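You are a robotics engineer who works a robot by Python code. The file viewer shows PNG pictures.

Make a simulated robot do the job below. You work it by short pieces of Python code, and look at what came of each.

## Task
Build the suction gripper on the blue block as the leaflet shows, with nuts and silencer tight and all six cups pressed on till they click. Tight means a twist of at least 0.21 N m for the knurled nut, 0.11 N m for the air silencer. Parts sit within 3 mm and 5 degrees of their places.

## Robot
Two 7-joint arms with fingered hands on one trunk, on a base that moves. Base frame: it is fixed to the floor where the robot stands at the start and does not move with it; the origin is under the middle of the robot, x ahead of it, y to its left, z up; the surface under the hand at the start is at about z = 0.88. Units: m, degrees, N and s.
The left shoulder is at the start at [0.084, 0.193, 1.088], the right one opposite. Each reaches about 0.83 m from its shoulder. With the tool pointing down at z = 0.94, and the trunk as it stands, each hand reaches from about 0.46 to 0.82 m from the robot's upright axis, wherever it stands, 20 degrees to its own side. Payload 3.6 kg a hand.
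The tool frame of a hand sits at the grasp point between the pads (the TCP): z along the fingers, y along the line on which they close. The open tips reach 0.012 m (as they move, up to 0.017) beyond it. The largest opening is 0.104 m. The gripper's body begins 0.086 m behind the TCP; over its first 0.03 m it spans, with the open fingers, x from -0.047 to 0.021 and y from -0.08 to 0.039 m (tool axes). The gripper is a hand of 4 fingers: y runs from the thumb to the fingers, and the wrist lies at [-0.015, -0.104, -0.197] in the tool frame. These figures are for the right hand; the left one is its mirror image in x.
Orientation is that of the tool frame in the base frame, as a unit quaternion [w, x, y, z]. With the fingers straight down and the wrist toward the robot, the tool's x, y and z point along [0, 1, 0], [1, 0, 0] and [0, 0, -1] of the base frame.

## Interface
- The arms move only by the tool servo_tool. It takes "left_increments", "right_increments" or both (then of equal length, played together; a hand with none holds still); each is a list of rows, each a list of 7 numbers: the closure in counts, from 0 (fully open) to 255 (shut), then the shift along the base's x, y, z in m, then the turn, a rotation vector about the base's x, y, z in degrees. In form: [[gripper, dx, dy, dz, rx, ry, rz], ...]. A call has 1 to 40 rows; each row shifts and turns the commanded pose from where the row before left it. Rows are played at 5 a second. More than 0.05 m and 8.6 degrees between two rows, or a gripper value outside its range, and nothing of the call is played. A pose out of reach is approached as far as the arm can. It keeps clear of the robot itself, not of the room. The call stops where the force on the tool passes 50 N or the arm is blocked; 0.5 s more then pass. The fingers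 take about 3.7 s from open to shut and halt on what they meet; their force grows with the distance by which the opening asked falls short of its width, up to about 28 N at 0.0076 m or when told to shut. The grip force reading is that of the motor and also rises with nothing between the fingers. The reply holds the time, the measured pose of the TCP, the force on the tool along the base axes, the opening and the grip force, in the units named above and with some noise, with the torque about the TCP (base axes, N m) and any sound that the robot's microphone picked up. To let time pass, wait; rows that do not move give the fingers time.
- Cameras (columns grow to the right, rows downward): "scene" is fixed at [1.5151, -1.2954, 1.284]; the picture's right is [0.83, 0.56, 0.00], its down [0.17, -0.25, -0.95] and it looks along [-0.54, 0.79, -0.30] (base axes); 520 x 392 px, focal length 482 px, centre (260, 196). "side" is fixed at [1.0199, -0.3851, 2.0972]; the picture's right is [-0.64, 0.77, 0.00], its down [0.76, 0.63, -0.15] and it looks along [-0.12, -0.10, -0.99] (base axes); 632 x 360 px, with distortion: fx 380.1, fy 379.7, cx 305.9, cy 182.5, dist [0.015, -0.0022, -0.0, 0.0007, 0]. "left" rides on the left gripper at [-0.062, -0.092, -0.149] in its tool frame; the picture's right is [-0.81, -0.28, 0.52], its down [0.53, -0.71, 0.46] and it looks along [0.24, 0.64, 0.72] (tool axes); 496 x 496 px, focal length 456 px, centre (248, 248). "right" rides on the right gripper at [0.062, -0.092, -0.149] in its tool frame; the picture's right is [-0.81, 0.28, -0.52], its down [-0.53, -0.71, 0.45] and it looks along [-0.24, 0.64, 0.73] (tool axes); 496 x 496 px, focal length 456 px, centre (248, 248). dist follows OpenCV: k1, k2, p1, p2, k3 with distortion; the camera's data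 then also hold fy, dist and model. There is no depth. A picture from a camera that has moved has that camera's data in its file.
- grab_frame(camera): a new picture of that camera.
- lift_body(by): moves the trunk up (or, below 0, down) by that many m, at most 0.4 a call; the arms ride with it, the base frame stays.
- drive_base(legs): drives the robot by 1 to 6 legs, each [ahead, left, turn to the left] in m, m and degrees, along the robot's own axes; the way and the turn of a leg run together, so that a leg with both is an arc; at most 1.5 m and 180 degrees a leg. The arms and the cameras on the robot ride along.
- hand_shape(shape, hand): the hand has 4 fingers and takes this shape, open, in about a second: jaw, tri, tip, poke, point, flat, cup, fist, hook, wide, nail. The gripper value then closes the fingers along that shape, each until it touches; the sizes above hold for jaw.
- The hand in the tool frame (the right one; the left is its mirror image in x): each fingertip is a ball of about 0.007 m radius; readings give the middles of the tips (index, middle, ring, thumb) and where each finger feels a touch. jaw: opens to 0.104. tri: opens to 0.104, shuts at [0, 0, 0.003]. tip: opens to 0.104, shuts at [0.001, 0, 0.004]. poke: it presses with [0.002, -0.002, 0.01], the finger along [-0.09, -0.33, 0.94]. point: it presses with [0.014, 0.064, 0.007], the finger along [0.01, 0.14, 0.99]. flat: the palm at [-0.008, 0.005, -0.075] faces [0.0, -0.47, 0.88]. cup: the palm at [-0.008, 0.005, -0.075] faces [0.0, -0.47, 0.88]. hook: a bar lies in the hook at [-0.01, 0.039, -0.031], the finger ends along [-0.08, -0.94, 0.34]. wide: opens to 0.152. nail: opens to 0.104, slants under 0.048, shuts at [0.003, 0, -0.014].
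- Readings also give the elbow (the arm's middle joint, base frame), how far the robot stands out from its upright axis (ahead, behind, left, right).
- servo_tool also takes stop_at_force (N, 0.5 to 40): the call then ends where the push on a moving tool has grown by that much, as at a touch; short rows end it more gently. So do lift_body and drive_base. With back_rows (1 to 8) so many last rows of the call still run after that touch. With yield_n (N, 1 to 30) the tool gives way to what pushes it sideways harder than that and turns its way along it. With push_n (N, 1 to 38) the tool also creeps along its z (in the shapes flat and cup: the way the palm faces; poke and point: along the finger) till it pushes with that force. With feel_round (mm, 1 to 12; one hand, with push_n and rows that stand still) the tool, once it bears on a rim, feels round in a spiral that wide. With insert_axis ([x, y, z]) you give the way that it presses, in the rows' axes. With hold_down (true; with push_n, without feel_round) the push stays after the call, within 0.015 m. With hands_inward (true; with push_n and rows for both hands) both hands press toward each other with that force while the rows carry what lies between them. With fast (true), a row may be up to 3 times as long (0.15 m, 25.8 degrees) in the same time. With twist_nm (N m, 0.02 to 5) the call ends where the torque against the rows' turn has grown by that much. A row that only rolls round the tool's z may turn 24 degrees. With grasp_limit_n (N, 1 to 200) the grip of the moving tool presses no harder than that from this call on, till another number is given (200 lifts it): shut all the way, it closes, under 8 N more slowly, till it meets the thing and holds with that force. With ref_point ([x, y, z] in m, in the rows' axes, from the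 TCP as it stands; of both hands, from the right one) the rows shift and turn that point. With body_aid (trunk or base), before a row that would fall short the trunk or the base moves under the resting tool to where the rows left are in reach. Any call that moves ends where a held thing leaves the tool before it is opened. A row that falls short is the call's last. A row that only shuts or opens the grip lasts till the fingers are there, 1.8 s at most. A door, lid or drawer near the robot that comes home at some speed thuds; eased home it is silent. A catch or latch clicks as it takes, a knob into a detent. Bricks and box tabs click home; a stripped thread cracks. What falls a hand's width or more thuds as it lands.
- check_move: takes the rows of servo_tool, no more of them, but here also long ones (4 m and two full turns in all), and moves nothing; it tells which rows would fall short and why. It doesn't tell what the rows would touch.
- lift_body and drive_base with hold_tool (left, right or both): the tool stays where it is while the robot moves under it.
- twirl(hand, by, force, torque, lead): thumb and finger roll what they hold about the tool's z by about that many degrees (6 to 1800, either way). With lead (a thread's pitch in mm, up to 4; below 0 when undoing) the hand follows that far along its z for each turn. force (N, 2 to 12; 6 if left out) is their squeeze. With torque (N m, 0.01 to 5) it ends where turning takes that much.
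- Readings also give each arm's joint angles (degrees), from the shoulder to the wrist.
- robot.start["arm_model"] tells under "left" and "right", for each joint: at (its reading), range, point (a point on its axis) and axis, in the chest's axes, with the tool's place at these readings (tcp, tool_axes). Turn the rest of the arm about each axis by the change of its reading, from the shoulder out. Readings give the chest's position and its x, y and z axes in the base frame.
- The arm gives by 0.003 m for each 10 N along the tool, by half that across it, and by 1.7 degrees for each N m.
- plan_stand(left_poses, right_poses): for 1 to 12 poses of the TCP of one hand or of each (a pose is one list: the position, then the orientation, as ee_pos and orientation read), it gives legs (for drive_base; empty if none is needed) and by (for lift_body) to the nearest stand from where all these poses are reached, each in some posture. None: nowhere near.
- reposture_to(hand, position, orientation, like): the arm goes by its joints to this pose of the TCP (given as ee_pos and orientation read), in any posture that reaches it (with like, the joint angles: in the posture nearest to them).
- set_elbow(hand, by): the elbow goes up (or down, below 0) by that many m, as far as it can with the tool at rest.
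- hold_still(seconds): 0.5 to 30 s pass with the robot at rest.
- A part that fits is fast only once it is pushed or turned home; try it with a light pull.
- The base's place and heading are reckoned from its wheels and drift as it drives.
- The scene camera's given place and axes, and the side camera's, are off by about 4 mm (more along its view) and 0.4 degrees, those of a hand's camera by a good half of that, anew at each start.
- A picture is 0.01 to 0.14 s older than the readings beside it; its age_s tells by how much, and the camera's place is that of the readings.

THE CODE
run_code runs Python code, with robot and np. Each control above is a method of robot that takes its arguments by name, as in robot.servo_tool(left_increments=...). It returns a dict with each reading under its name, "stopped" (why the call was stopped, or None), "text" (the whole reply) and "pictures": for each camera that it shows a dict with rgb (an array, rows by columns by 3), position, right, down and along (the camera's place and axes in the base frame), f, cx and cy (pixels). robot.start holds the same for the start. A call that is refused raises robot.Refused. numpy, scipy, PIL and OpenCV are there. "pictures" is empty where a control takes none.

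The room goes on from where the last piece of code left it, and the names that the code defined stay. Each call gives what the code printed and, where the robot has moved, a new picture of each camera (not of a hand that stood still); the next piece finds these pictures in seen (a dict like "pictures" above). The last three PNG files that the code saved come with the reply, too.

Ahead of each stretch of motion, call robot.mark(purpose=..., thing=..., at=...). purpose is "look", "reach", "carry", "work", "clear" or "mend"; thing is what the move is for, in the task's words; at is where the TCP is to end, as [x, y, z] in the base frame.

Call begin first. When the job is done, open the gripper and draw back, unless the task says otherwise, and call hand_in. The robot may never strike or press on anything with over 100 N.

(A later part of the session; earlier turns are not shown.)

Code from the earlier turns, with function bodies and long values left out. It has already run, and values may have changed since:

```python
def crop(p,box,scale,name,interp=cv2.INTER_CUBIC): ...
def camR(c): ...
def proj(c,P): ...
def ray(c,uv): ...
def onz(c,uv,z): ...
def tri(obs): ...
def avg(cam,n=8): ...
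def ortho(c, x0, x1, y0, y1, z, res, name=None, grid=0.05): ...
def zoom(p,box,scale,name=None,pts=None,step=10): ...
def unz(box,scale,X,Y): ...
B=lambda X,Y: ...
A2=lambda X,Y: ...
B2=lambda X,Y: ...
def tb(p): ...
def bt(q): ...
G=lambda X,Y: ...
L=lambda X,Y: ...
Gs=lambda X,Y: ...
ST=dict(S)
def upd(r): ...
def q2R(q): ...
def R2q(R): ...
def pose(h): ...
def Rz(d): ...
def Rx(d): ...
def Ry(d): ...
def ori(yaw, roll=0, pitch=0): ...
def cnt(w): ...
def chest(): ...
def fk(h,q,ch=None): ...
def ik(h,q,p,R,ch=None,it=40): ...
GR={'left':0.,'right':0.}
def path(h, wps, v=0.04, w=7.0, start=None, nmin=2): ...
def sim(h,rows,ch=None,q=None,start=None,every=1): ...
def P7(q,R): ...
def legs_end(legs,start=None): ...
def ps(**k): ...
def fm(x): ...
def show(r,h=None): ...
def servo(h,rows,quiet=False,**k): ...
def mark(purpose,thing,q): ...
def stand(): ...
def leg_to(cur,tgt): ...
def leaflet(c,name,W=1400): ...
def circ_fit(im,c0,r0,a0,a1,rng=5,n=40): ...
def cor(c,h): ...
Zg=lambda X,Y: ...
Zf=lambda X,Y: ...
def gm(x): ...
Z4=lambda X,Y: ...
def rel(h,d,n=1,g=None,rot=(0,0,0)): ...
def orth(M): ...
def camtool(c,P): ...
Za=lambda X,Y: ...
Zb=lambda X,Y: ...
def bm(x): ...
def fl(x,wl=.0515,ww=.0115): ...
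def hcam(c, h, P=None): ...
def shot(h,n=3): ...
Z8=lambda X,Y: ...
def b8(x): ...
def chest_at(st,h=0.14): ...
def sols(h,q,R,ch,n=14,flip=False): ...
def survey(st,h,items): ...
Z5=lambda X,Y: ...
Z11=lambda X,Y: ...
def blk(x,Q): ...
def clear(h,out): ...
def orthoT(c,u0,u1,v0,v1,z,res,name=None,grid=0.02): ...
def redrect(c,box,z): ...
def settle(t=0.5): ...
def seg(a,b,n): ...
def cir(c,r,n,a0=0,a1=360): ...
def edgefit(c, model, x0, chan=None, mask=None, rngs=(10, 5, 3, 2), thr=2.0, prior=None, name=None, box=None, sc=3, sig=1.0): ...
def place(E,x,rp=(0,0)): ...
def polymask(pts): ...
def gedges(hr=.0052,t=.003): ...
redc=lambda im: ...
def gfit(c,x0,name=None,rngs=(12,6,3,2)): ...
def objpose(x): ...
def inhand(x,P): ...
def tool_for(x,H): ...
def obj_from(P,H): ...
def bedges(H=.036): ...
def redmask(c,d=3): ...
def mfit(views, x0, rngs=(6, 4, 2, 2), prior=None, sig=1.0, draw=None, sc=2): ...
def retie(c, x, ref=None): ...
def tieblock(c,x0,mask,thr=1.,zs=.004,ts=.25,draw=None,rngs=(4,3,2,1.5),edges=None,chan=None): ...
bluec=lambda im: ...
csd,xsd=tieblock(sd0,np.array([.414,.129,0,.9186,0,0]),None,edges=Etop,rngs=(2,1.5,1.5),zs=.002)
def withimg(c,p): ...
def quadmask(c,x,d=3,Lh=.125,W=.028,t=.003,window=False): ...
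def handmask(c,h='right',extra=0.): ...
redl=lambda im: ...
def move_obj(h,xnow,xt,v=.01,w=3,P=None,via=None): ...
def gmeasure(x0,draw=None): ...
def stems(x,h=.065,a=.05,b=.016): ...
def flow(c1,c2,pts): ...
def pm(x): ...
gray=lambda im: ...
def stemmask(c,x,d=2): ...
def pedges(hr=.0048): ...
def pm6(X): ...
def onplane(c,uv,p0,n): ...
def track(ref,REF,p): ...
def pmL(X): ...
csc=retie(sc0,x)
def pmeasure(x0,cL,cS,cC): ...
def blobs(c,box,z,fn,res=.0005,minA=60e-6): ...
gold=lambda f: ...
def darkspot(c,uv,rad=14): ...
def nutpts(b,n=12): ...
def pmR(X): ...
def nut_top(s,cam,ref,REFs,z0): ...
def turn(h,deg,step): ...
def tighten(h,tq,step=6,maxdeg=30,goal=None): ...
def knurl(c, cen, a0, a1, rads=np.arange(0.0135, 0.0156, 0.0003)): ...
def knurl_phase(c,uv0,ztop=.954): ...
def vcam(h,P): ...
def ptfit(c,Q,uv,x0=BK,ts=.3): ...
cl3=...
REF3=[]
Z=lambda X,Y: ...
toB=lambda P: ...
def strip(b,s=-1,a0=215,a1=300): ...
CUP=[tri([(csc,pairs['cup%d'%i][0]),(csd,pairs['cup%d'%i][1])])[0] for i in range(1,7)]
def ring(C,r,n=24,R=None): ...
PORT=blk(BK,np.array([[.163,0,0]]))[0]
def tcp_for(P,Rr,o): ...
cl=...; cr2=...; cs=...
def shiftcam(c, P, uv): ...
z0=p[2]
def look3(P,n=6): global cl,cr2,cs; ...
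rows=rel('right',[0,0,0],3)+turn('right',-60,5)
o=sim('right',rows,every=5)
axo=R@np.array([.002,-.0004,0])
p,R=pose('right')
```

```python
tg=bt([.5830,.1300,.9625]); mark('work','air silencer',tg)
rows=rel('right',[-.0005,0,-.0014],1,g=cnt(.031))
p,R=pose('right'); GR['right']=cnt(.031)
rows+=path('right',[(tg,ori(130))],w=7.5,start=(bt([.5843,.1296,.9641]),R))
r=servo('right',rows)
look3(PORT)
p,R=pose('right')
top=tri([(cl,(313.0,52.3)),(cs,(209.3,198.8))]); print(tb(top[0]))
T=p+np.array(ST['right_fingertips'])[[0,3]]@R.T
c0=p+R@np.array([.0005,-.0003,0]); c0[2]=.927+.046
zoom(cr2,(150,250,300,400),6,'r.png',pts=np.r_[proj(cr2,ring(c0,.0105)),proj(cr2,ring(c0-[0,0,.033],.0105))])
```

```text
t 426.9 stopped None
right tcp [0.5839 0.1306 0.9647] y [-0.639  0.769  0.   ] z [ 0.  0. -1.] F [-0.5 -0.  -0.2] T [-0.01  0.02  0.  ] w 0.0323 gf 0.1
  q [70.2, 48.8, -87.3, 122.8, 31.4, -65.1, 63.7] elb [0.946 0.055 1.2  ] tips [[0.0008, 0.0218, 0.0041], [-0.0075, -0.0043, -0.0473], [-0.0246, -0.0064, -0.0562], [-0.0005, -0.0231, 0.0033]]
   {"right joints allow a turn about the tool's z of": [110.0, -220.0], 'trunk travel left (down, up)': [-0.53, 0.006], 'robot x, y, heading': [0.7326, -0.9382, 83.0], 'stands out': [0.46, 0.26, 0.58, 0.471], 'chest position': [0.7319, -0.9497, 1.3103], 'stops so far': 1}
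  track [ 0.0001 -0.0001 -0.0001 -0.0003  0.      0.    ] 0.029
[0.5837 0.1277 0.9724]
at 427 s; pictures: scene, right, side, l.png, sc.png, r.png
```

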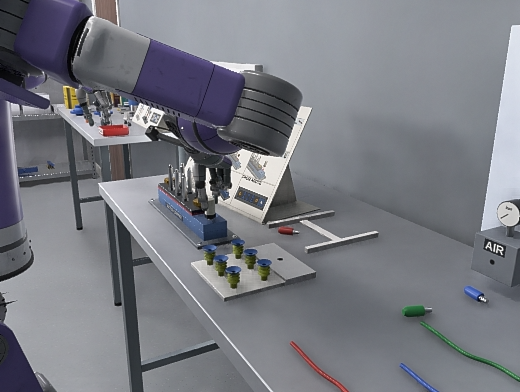

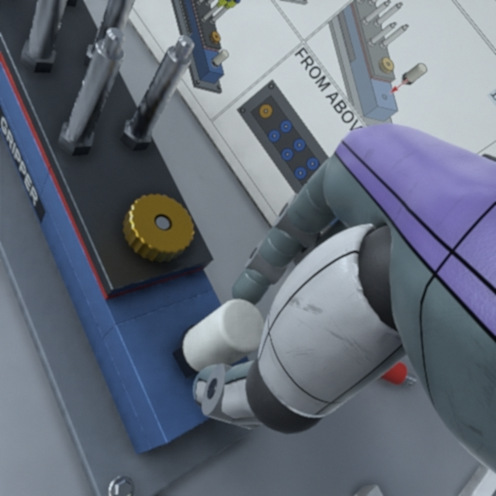

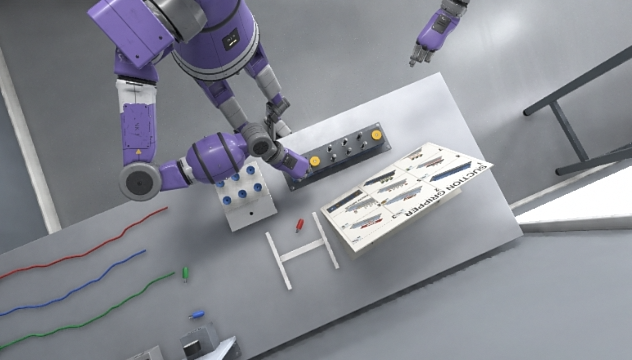

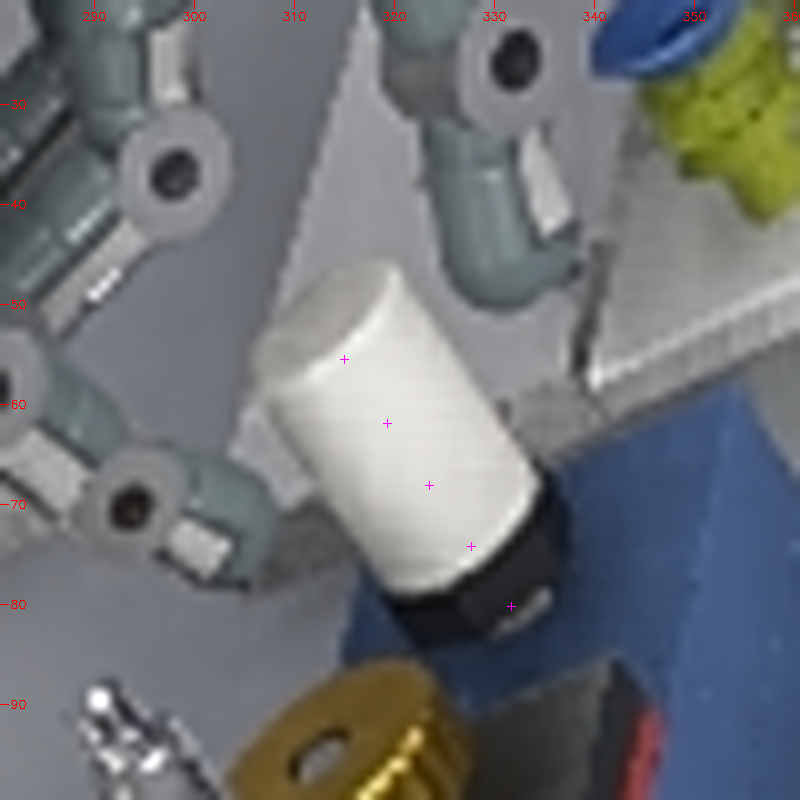

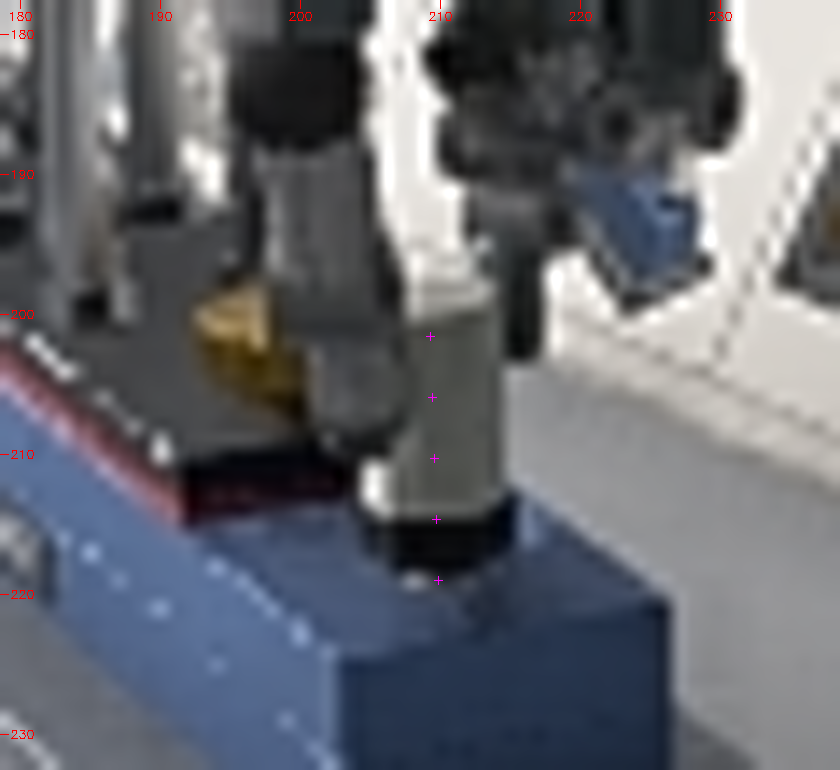

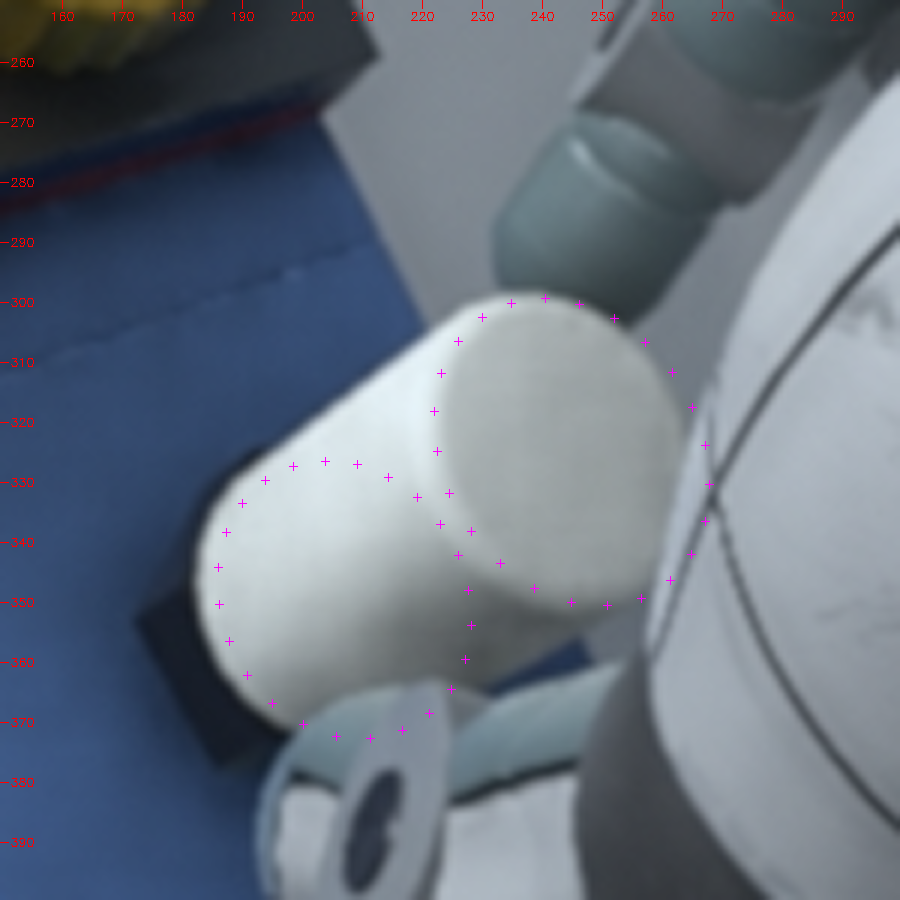

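```python
mark('work','air silencer',bt([.583,.130,.958]))
r=servo('right',rel('right',[-.0008,-.0006,-.0025],1),quiet=True)
r=robot.twirl(hand='right',by=360,force=6,torque=.06,lead=1.5); show(r,'right'); print(r['text'][-600:])
look3(PORT)
```

```text
t 450.5 stopped None
right tcp [0.5825 0.1302 0.96  ] y [-0.639  0.769  0.004] z [-0.002  0.003 -1.   ] F [0.4 0.4 0.4] T [ 0.02 -0.01  0.01] w 0.0248 gf 0.1
  q [69.7, 48.6, -87.4, 122.5, 30.7, -64.9, 64.0] elb [0.945 0.058 1.199] tips [[0.0058, 0.0193, 0.0042], [-0.0076, -0.0032, -0.0504], [-0.0253, -0.0058, -0.0598], [-0.007, -0.0175, 0.0025]]
   {'left_mean force': [0.13, -0.03, 0.05], 'right_mean force': [0.16, -0.54, 0.03], 'trunk travel left (down, up)': [-0.53, 0.006], 'robot x, y, heading': [0.7326, -0.9382, 83.0], 'stands out': [0.459, 0.26, 0.58, 0.47], 'chest position': [0.7319, -0.9498, 1.3103], 'stops so far': 1, 'fingers rolled': 363.0, 'strokes': 10}
ht_width: 0.0248
right_grasp_force: 0.1
right_shape: tip
right_fingertips: [[0.0058, 0.0193, 0.0042], [-0.0076, -0.0032, -0.0504], [-0.0253, -0.0058, -0.0598], [-0.007, -0.0175, 0.0025]]
right_joint angles: [69.7, 48.6, -87.4, 122.5, 30.7, -64.9, 64.0]
right_elbow: [1.1633, -0.777, 1.1987]
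trunk travel left (down, up): [-0.53, 0.006]
robot x, y, heading: [0.7326, -0.9382, 83.0]
stands out: [0.459, 0.26, 0.58, 0.47]
chest position: [0.7319, -0.9498, 1.3103]
chest axes: [[0.1231, 0.9814, -0.1473], [-0.9922, 0.1244, 0.0], [0.0183, 0.1462, 0.9891]]
stops so far: 1
fingers rolled: 363.0
strokes: 10
  track [ 0.0002 -0.0002 -0.0002  0.0002 -0.0002  0.0001] 0.026
at 451 s; pictures: scene, right, side, r.png, l.png, sc.png
```

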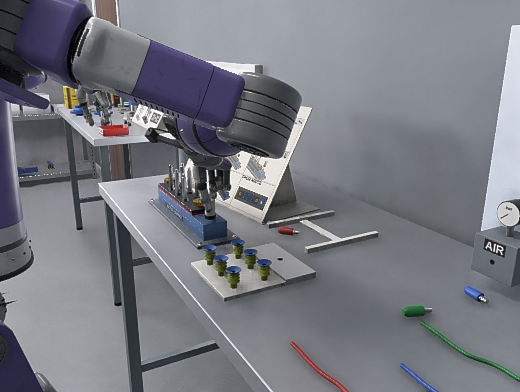

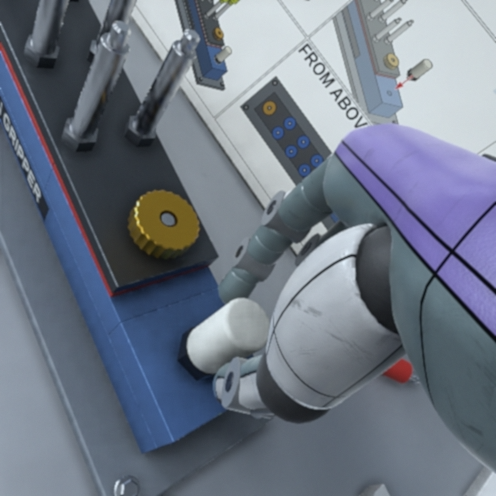

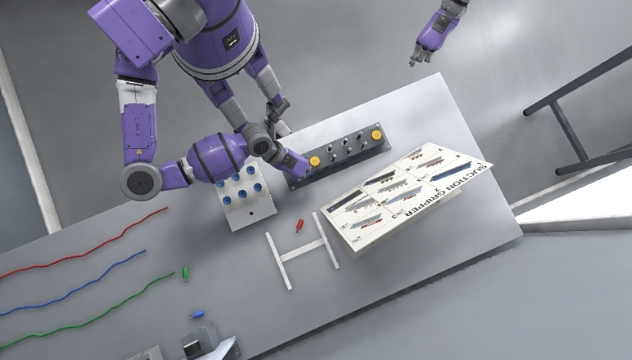

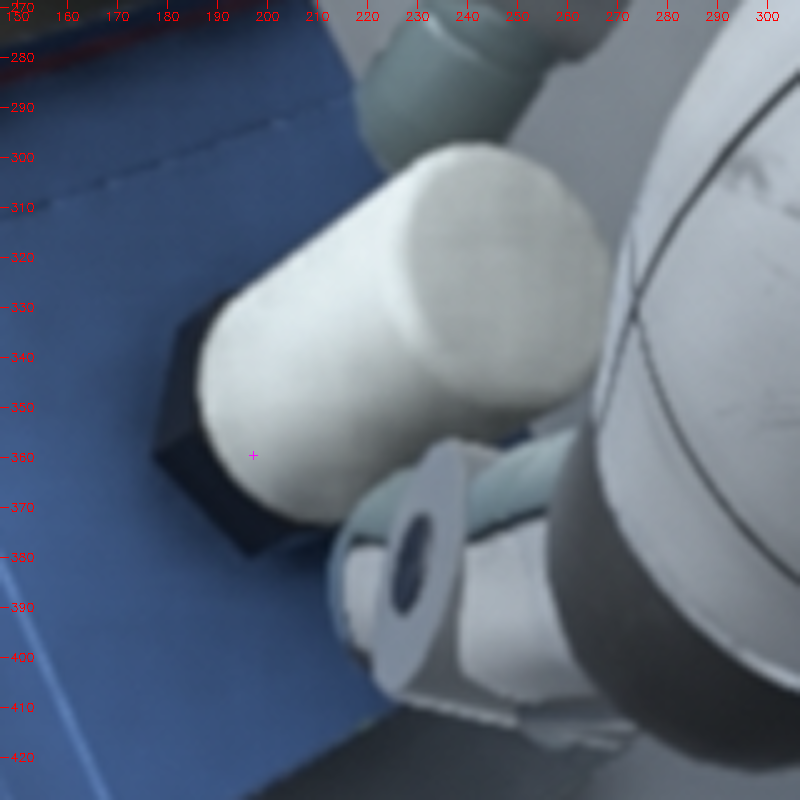

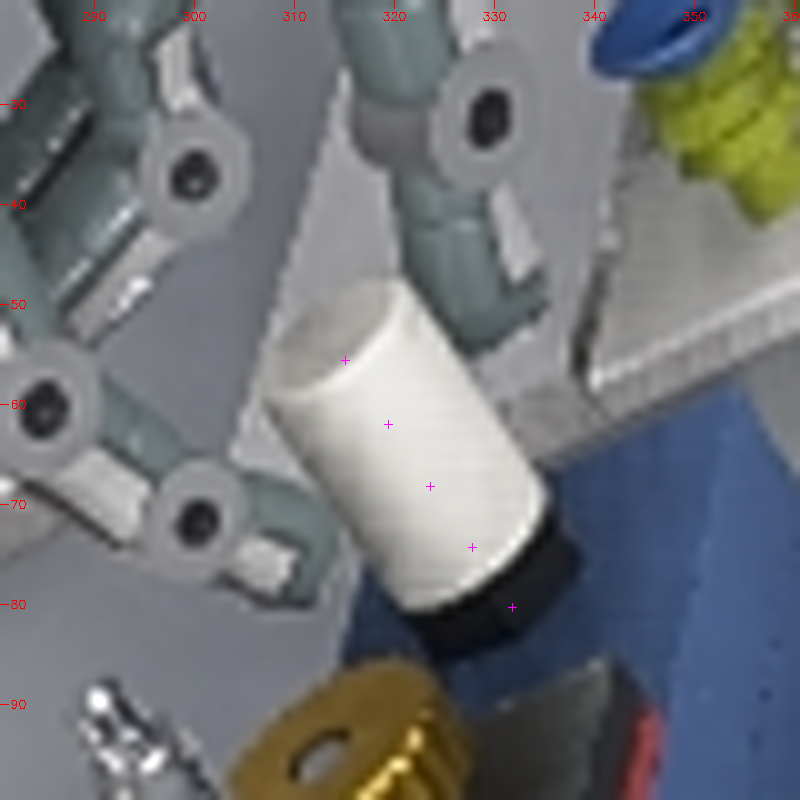

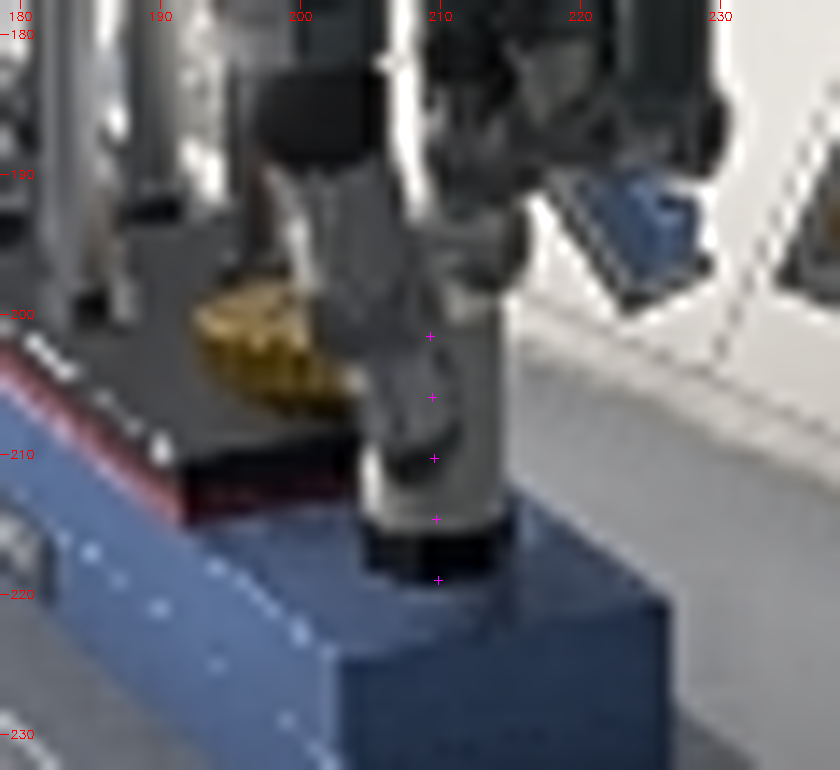

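```python
mark('work','air silencer',bt([.583,.130,.956]))
r=robot.twirl(hand='right',by=900,force=6,torque=.06,lead=2.0); show(r,'right'); print(r['text'][:500])
look3(PORT)
```

```text
t 471.4 stopped the twist at the wrist rose to the torque asked for
right tcp [0.5832 0.1294 0.9584] y [-0.639  0.769  0.004] z [-0.002  0.003 -1.   ] F [-0.3  1.3  0.3] T [ 0.   -0.01  0.03] w 0.0252 gf 0.0
  q [69.5, 48.6, -87.4, 122.3, 30.5, -64.7, 64.0] elb [0.949 0.054 1.2  ] tips [[0.0003, 0.0214, 0.0048], [-0.0076, -0.0032, -0.0504], [-0.0253, -0.0075, -0.0595], [-0.0004, -0.02, 0.0026]]
   {'left_mean force': [-0.01, -0.07, -0.12], 'right_mean force': [0.39, -0.63, 0.22], 'trunk travel left (down, up)': [-0.53, 0.006], 'robot x, y, heading': [0.7326, -0.9382, 83.0], 'stands out': [0.459, 0.26, 0.58, 0.47], 'chest position': [0.7318, -0.9499, 1.3103], 'stops so far': 1, 'fingers rolled': 386.0, 'strokes': 9}
t: 471.4
left_ee_pos: [0.4242, -0.4785, 1.092]
left_orientation: [0.033, 0.675, 0.732, 0.087]
left_force: [-0.2, 0.2, -0.1]
left_mean force: [-0.01, -0.07, -0.12]
left_wrist_torque: [-0.02, 0.02, -0.03]
left_width: 0.047
left_grasp_force: 0.1
left_shape: tip
left_fingertips: [[0.0003, 0.0302, 0.0045], [0.0079, -0.0032, -0.0474], [0.0253, -0.0067, -0.0559], [-0.001, -0.0313, 0.0027]]
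left_joint angles: [39.8, 60.6, -9.8, 81.9, 105.8, -93.4, -72.7]
left_elbow: [0.2905, -0.7669, 1.1855]
right_ee_po
  track [ 0.0001 -0.0002 -0.0002 -0.0001 -0.0001  0.    ] 0.036
at 471 s; pictures: scene, side, r.png, l.png, sc.png
```

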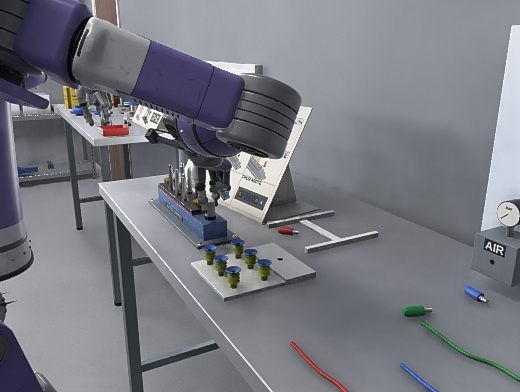

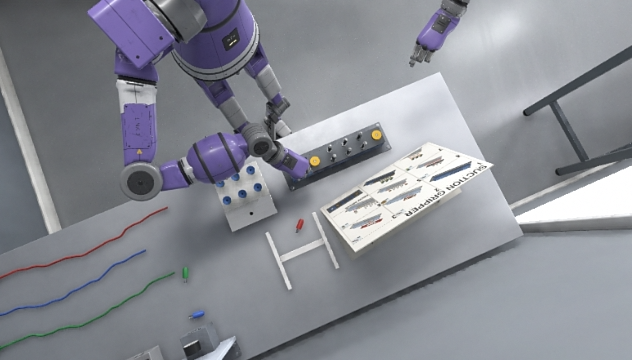

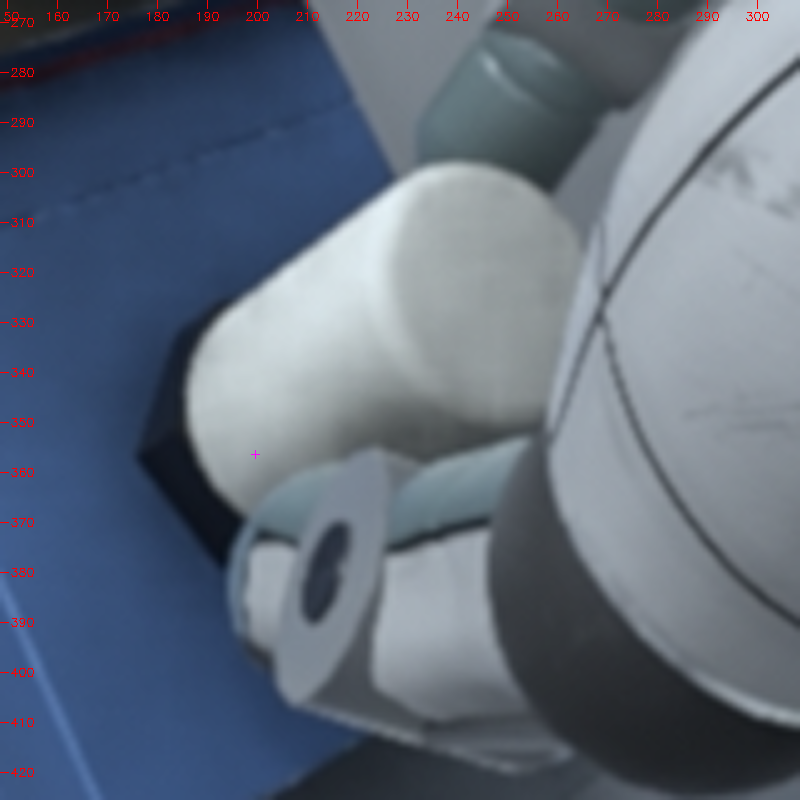

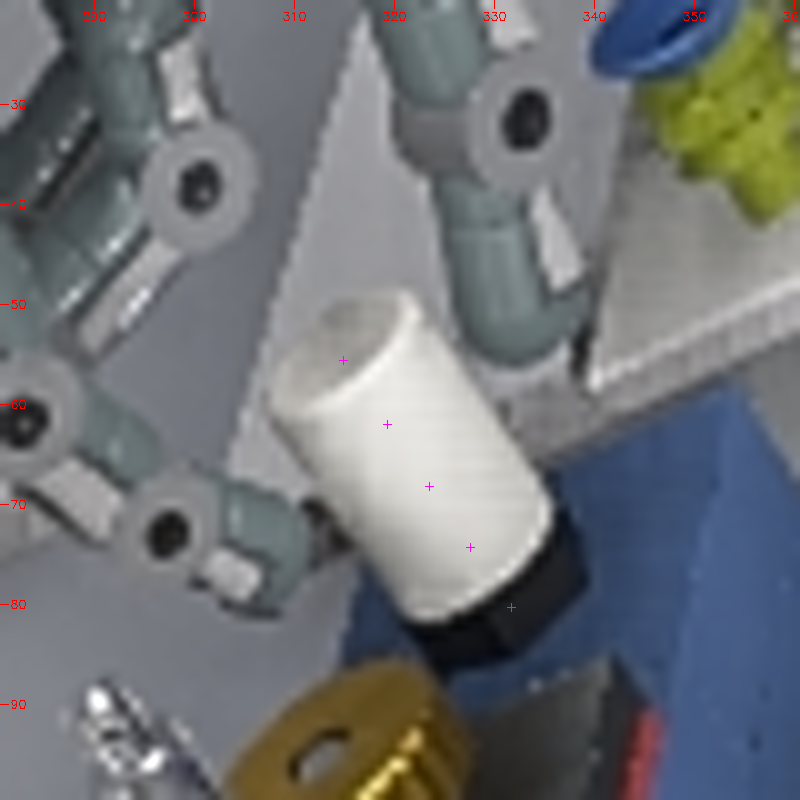

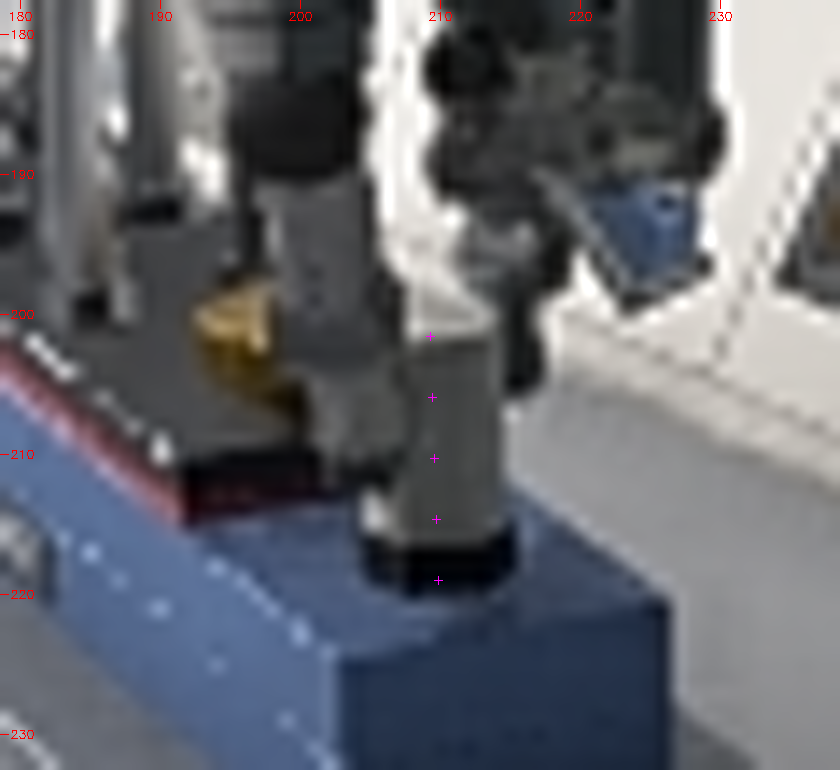

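```python
mark('work','air silencer',bt([.583,.130,.958]))
r=robot.hand_shape(shape='tri',hand='right'); upd(r); GR['right']=0
r=servo('right',rel('right',[0,0,0],1,g=cnt(.06))+rel('right',[0,0,0],1,g=cnt(.03))+rel('right',[0,0,0],2,g=255),grasp_limit_n=17)
look3(PORT); hex0=cr2
```

```text
t 475.9 stopped None
right tcp [0.5832 0.1298 0.9579] y [-0.639  0.769  0.004] z [-0.002  0.003 -1.   ] F [-1.2  0.8  0. ] T [0.03 0.03 0.01] w 0.014 gf 17.1
  q [69.4, 48.6, -87.4, 122.3, 30.3, -64.6, 64.0] elb [0.946 0.056 1.198] tips [[0.0096, 0.0128, 0.0041], [-0.0088, 0.0119, 0.004], [-0.0252, -0.005, -0.0635], [0.0003, -0.0162, 0.0016]]
   {'left_mean force': [-0.1, 0.0, 0.06], 'right_mean force': [0.03, 0.68, -0.1], 'right_touch': [[0.0069, 0.0095, 0.0038], [-0.0055, 0.009, 0.0042], None, [0.0001, -0.0108, 0.0023]], "right joints allow a turn about the tool's z of": [110.0, -220.0], 'trunk travel left (down, up)': [-0.53, 0.006], 'robot x, y, heading': [0.7326, -0.9382, 83.0], 'stands out': [0.46, 0.26, 0.58, 0.47], 'chest position': [0.7319, -0.9496, 1.3103], 'stops so far': 1}
  track [ 0.0001  0.0001 -0.0001 -0.0004 -0.0001 -0.    ] 0.013
at 476 s; pictures: scene, right, side, r.png, l.png, sc.png
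```

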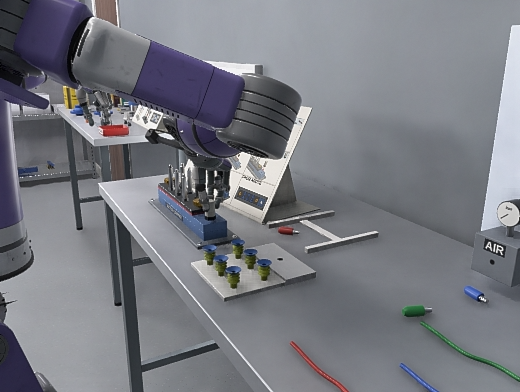

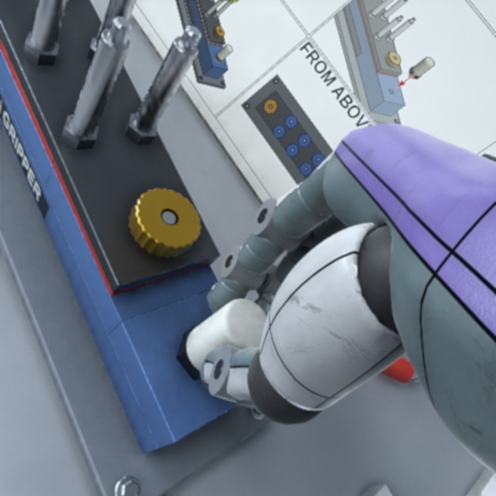

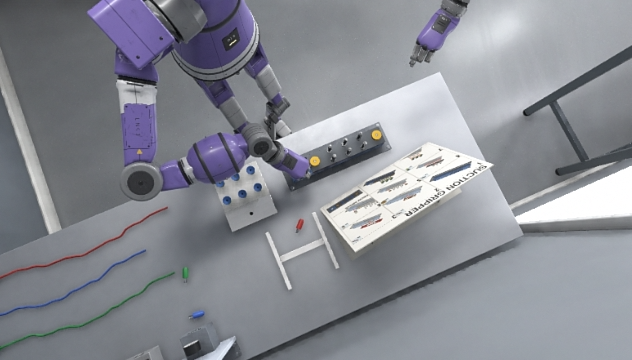

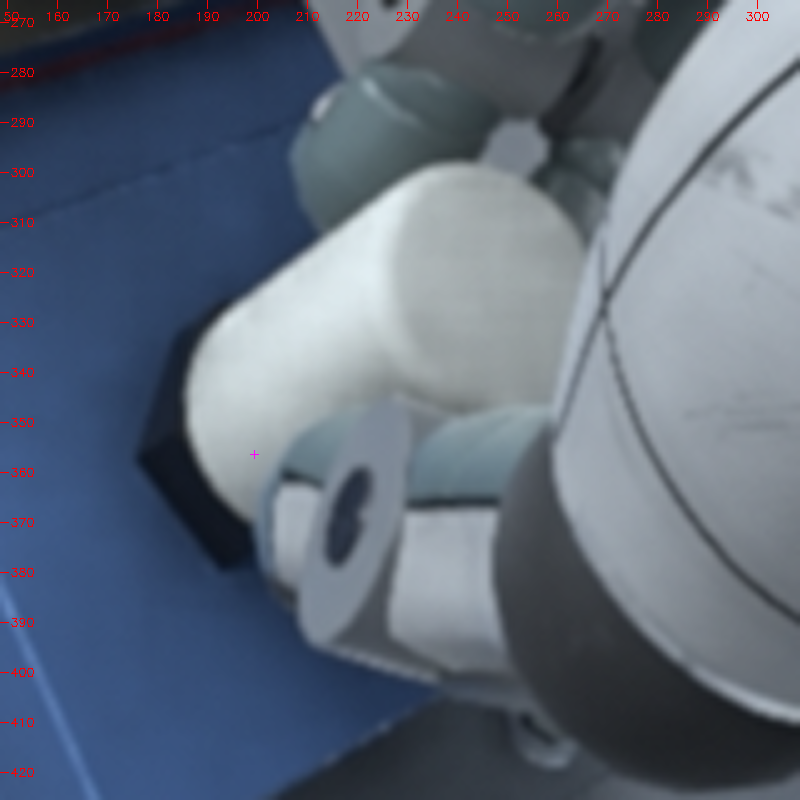

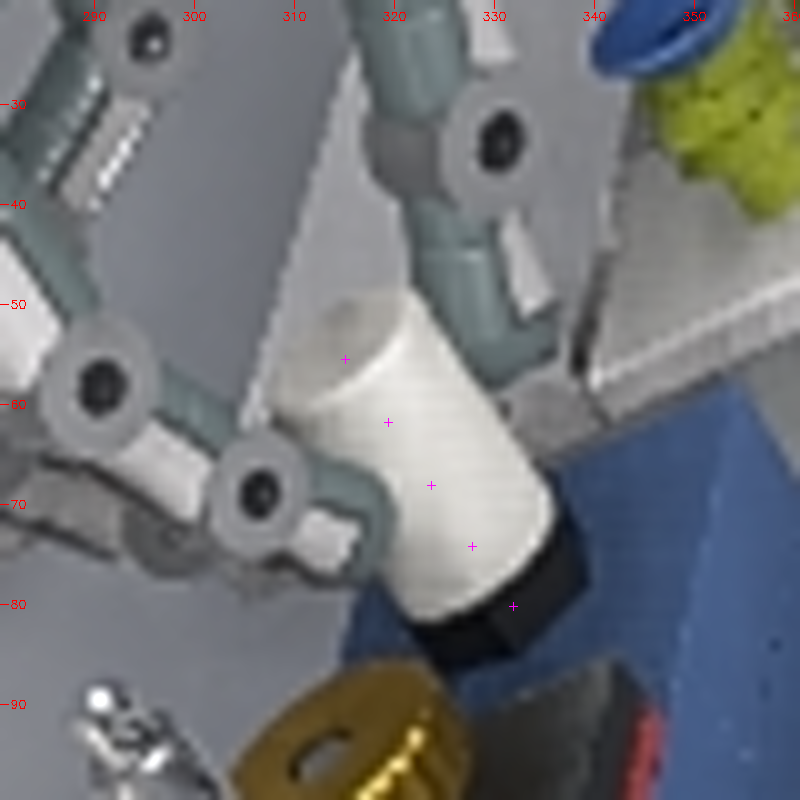

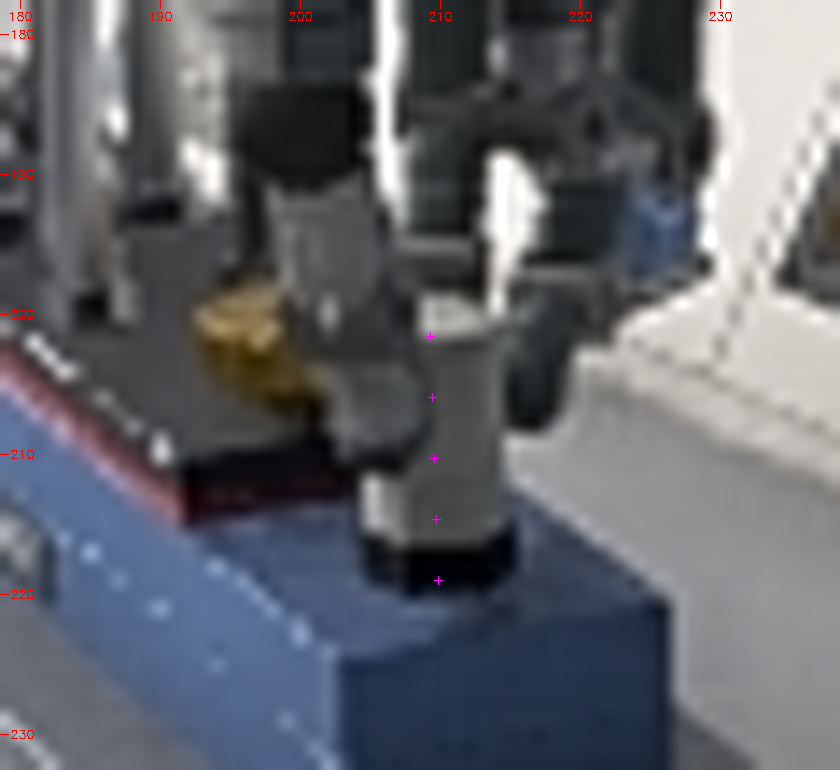

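```python
mark('work','air silencer',pose('right')[0])
r=tighten('right',.185,step=6,maxdeg=42,goal=.16); show(r,'right')
look3(PORT)
```

```text
6 yaw 124.0 Tz 0.04 F [-1.4  2.   0.2] gf 17.0 None []
12 yaw 118.0 Tz 0.1 F [-2.1  1.2  0.5] gf 16.9 None []
18 yaw 112.2 Tz 0.17 F [-1.4  1.6 -0.7] gf 16.7 None []
t 479.4 stopped None
right tcp [0.5835 0.1296 0.9571] y [-0.377  0.926  0.   ] z [ 0.  0. -1.] F [-1.4  1.6 -0.7] T [-0.03  0.01  0.17] w 0.0134 gf 16.7
  q [67.3, 43.4, -85.9, 123.0, 25.0, -80.3, 81.0] elb [0.926 0.059 1.179] tips [[0.0092, 0.0119, 0.0044], [-0.0088, 0.0119, 0.004], [-0.0254, -0.004, -0.0651], [-0.0022, -0.0158, 0.0015]]
   {'right_touch': [[0.0071, 0.0089, 0.004], [-0.0052, 0.0086, 0.0046], None, [-0.0009, -0.0109, 0.0025]], "right joints allow a turn about the tool's z of": [100.0, -230.0], 'trunk travel left (down, up)': [-0.53, 0.006], 'robot x, y, heading': [0.7327, -0.9381, 83.0], 'stands out': [0.46, 0.26, 0.58, 0.449], 'chest position': [0.7316, -0.9482, 1.312], 'stops so far': 1}
  track [-0.      0.0006 -0.0003 -0.0007 -0.0002 -0.0004] 0.025
at 479 s; pictures: scene, right, side, r.png, l.png, sc.png
```

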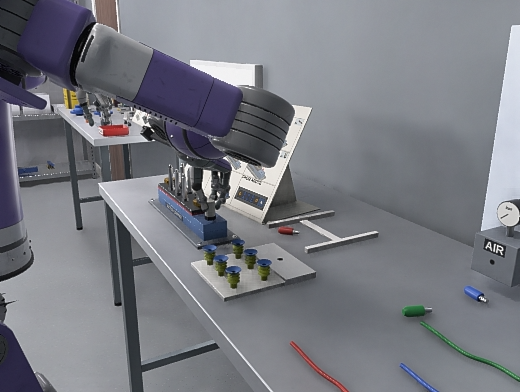

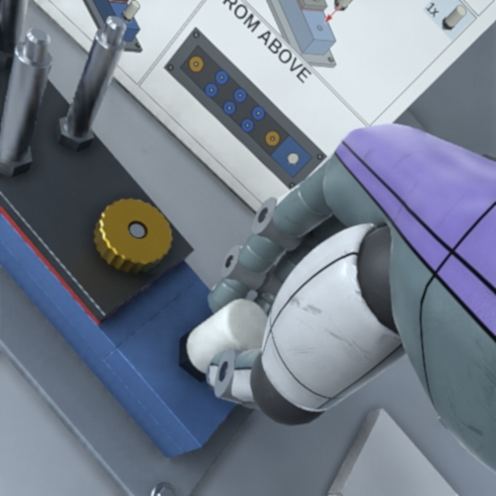

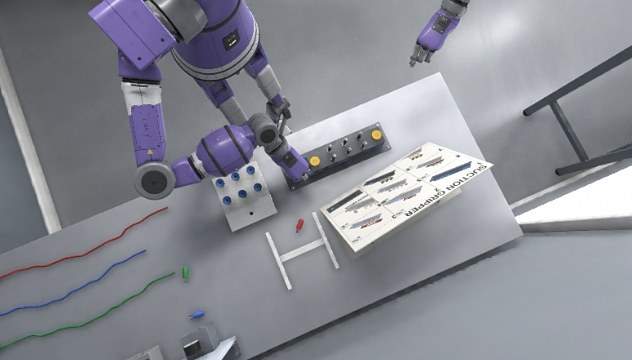

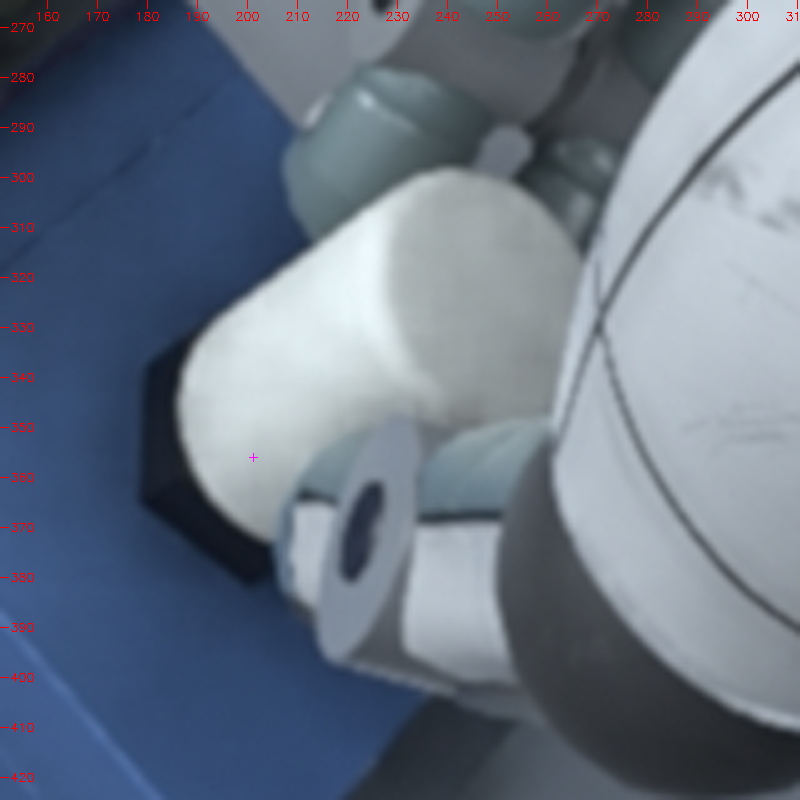

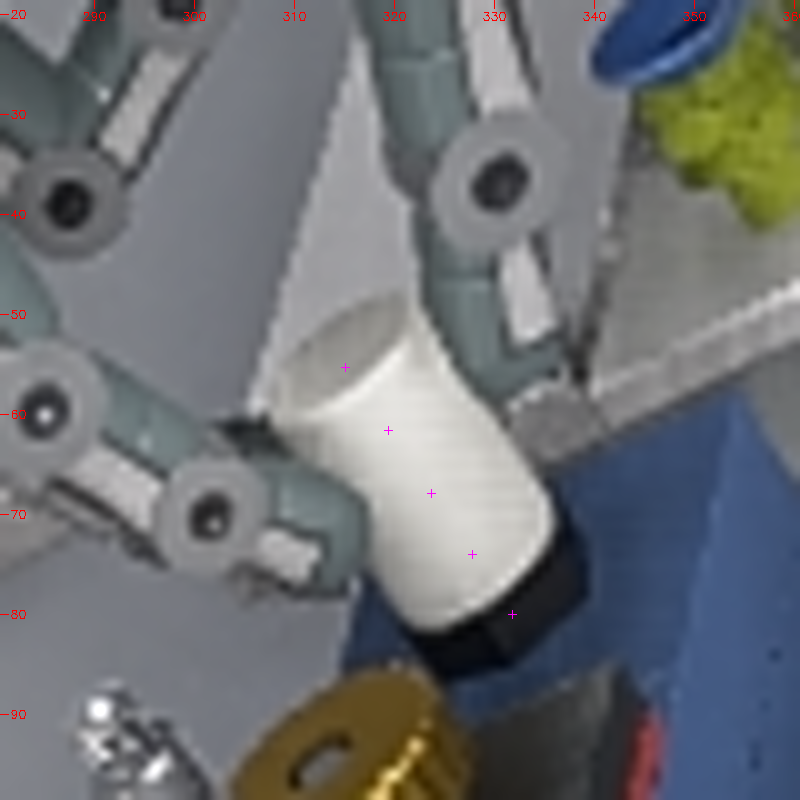

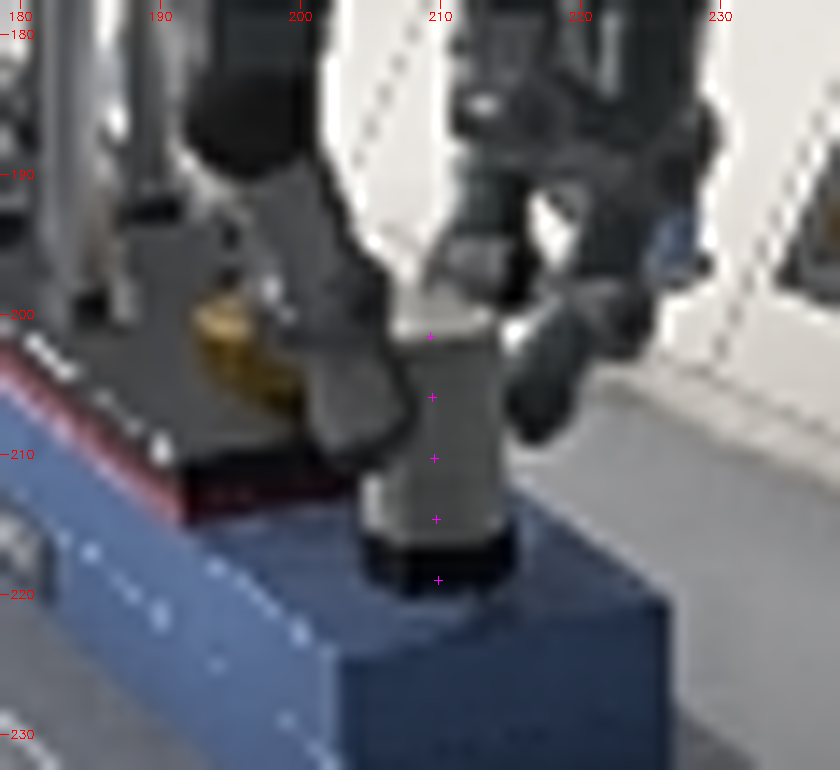

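```python
Ts=[]
for i in range(4):
    r=settle(.5); Ts.append(r['right_wrist_torque'])
print(np.array(Ts),np.mean(Ts,0), r['right_mean force'])
```

```text
[[ 0.02  0.01  0.18]
 [ 0.03  0.01  0.21]
 [-0.02  0.02  0.17]
 [ 0.03  0.02  0.21]] [0.015  0.015  0.1925] [-0.47, 2.41, 0.0]
at 481 s; pictures: scene, side
```

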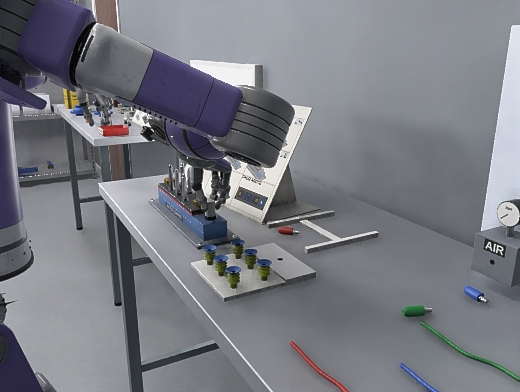

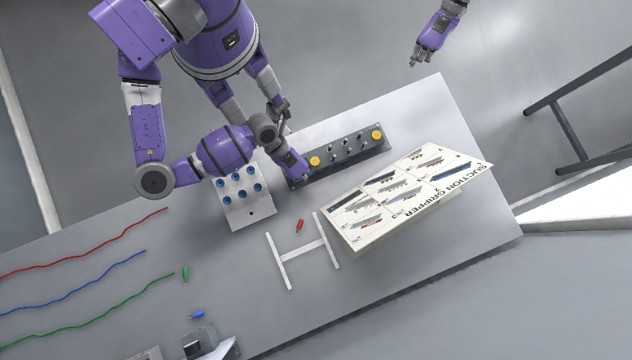

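```python
cl=track(cl3,REF3,avg('left',10)); cs=withimg(csc,avg('scene',16)); cd=withimg(csd,avg('side',12))
print(CUP)
C3=np.array([bt([c[0],c[1],.925]) for c in CUP])
def cupwire(C,n=12,R=None):
    z=np.array([0,0,1.]) if R is None else R[:,2]
    return np.r_[ring(C,.013,n,R),[C-z*h for h in (0,.01,.02,.03,.037)]]
W=np.concatenate([cupwire(C,8) for C in C3])
uv=proj(cl,C3); print(uv.round(1))
zoom(cl,(325,0,420,50),12,'l.png',pts=proj(cl,W))
zoom(cs,(198,234,278,294),14,'sc.png',pts=proj(cs,W))
zoom(cd,(205,155,275,210),14,'sd.png',pts=proj(cd,W))
```

```text
track [-0.      0.0003 -0.0003 -0.0006 -0.0003 -0.0004] 0.027
[array([ 0.9687, -0.6651,  0.9252]), array([ 1.0149, -0.6878,  0.9252]), array([ 1.0611, -0.7108,  0.9254]), array([ 0.9949, -0.6119,  0.925 ]), array([ 1.0416, -0.6347,  0.9247]), array([ 1.0877, -0.6573,  0.9254])]
[[1663.  -915.3]
 [1667.8 -950.9]
 [1673.7 -985.3]
 [1393.3 -754.6]
 [1404.2 -789.1]
 [1414.6 -821.5]]
at 481 s; pictures: l.png, sc.png, sd.png
```

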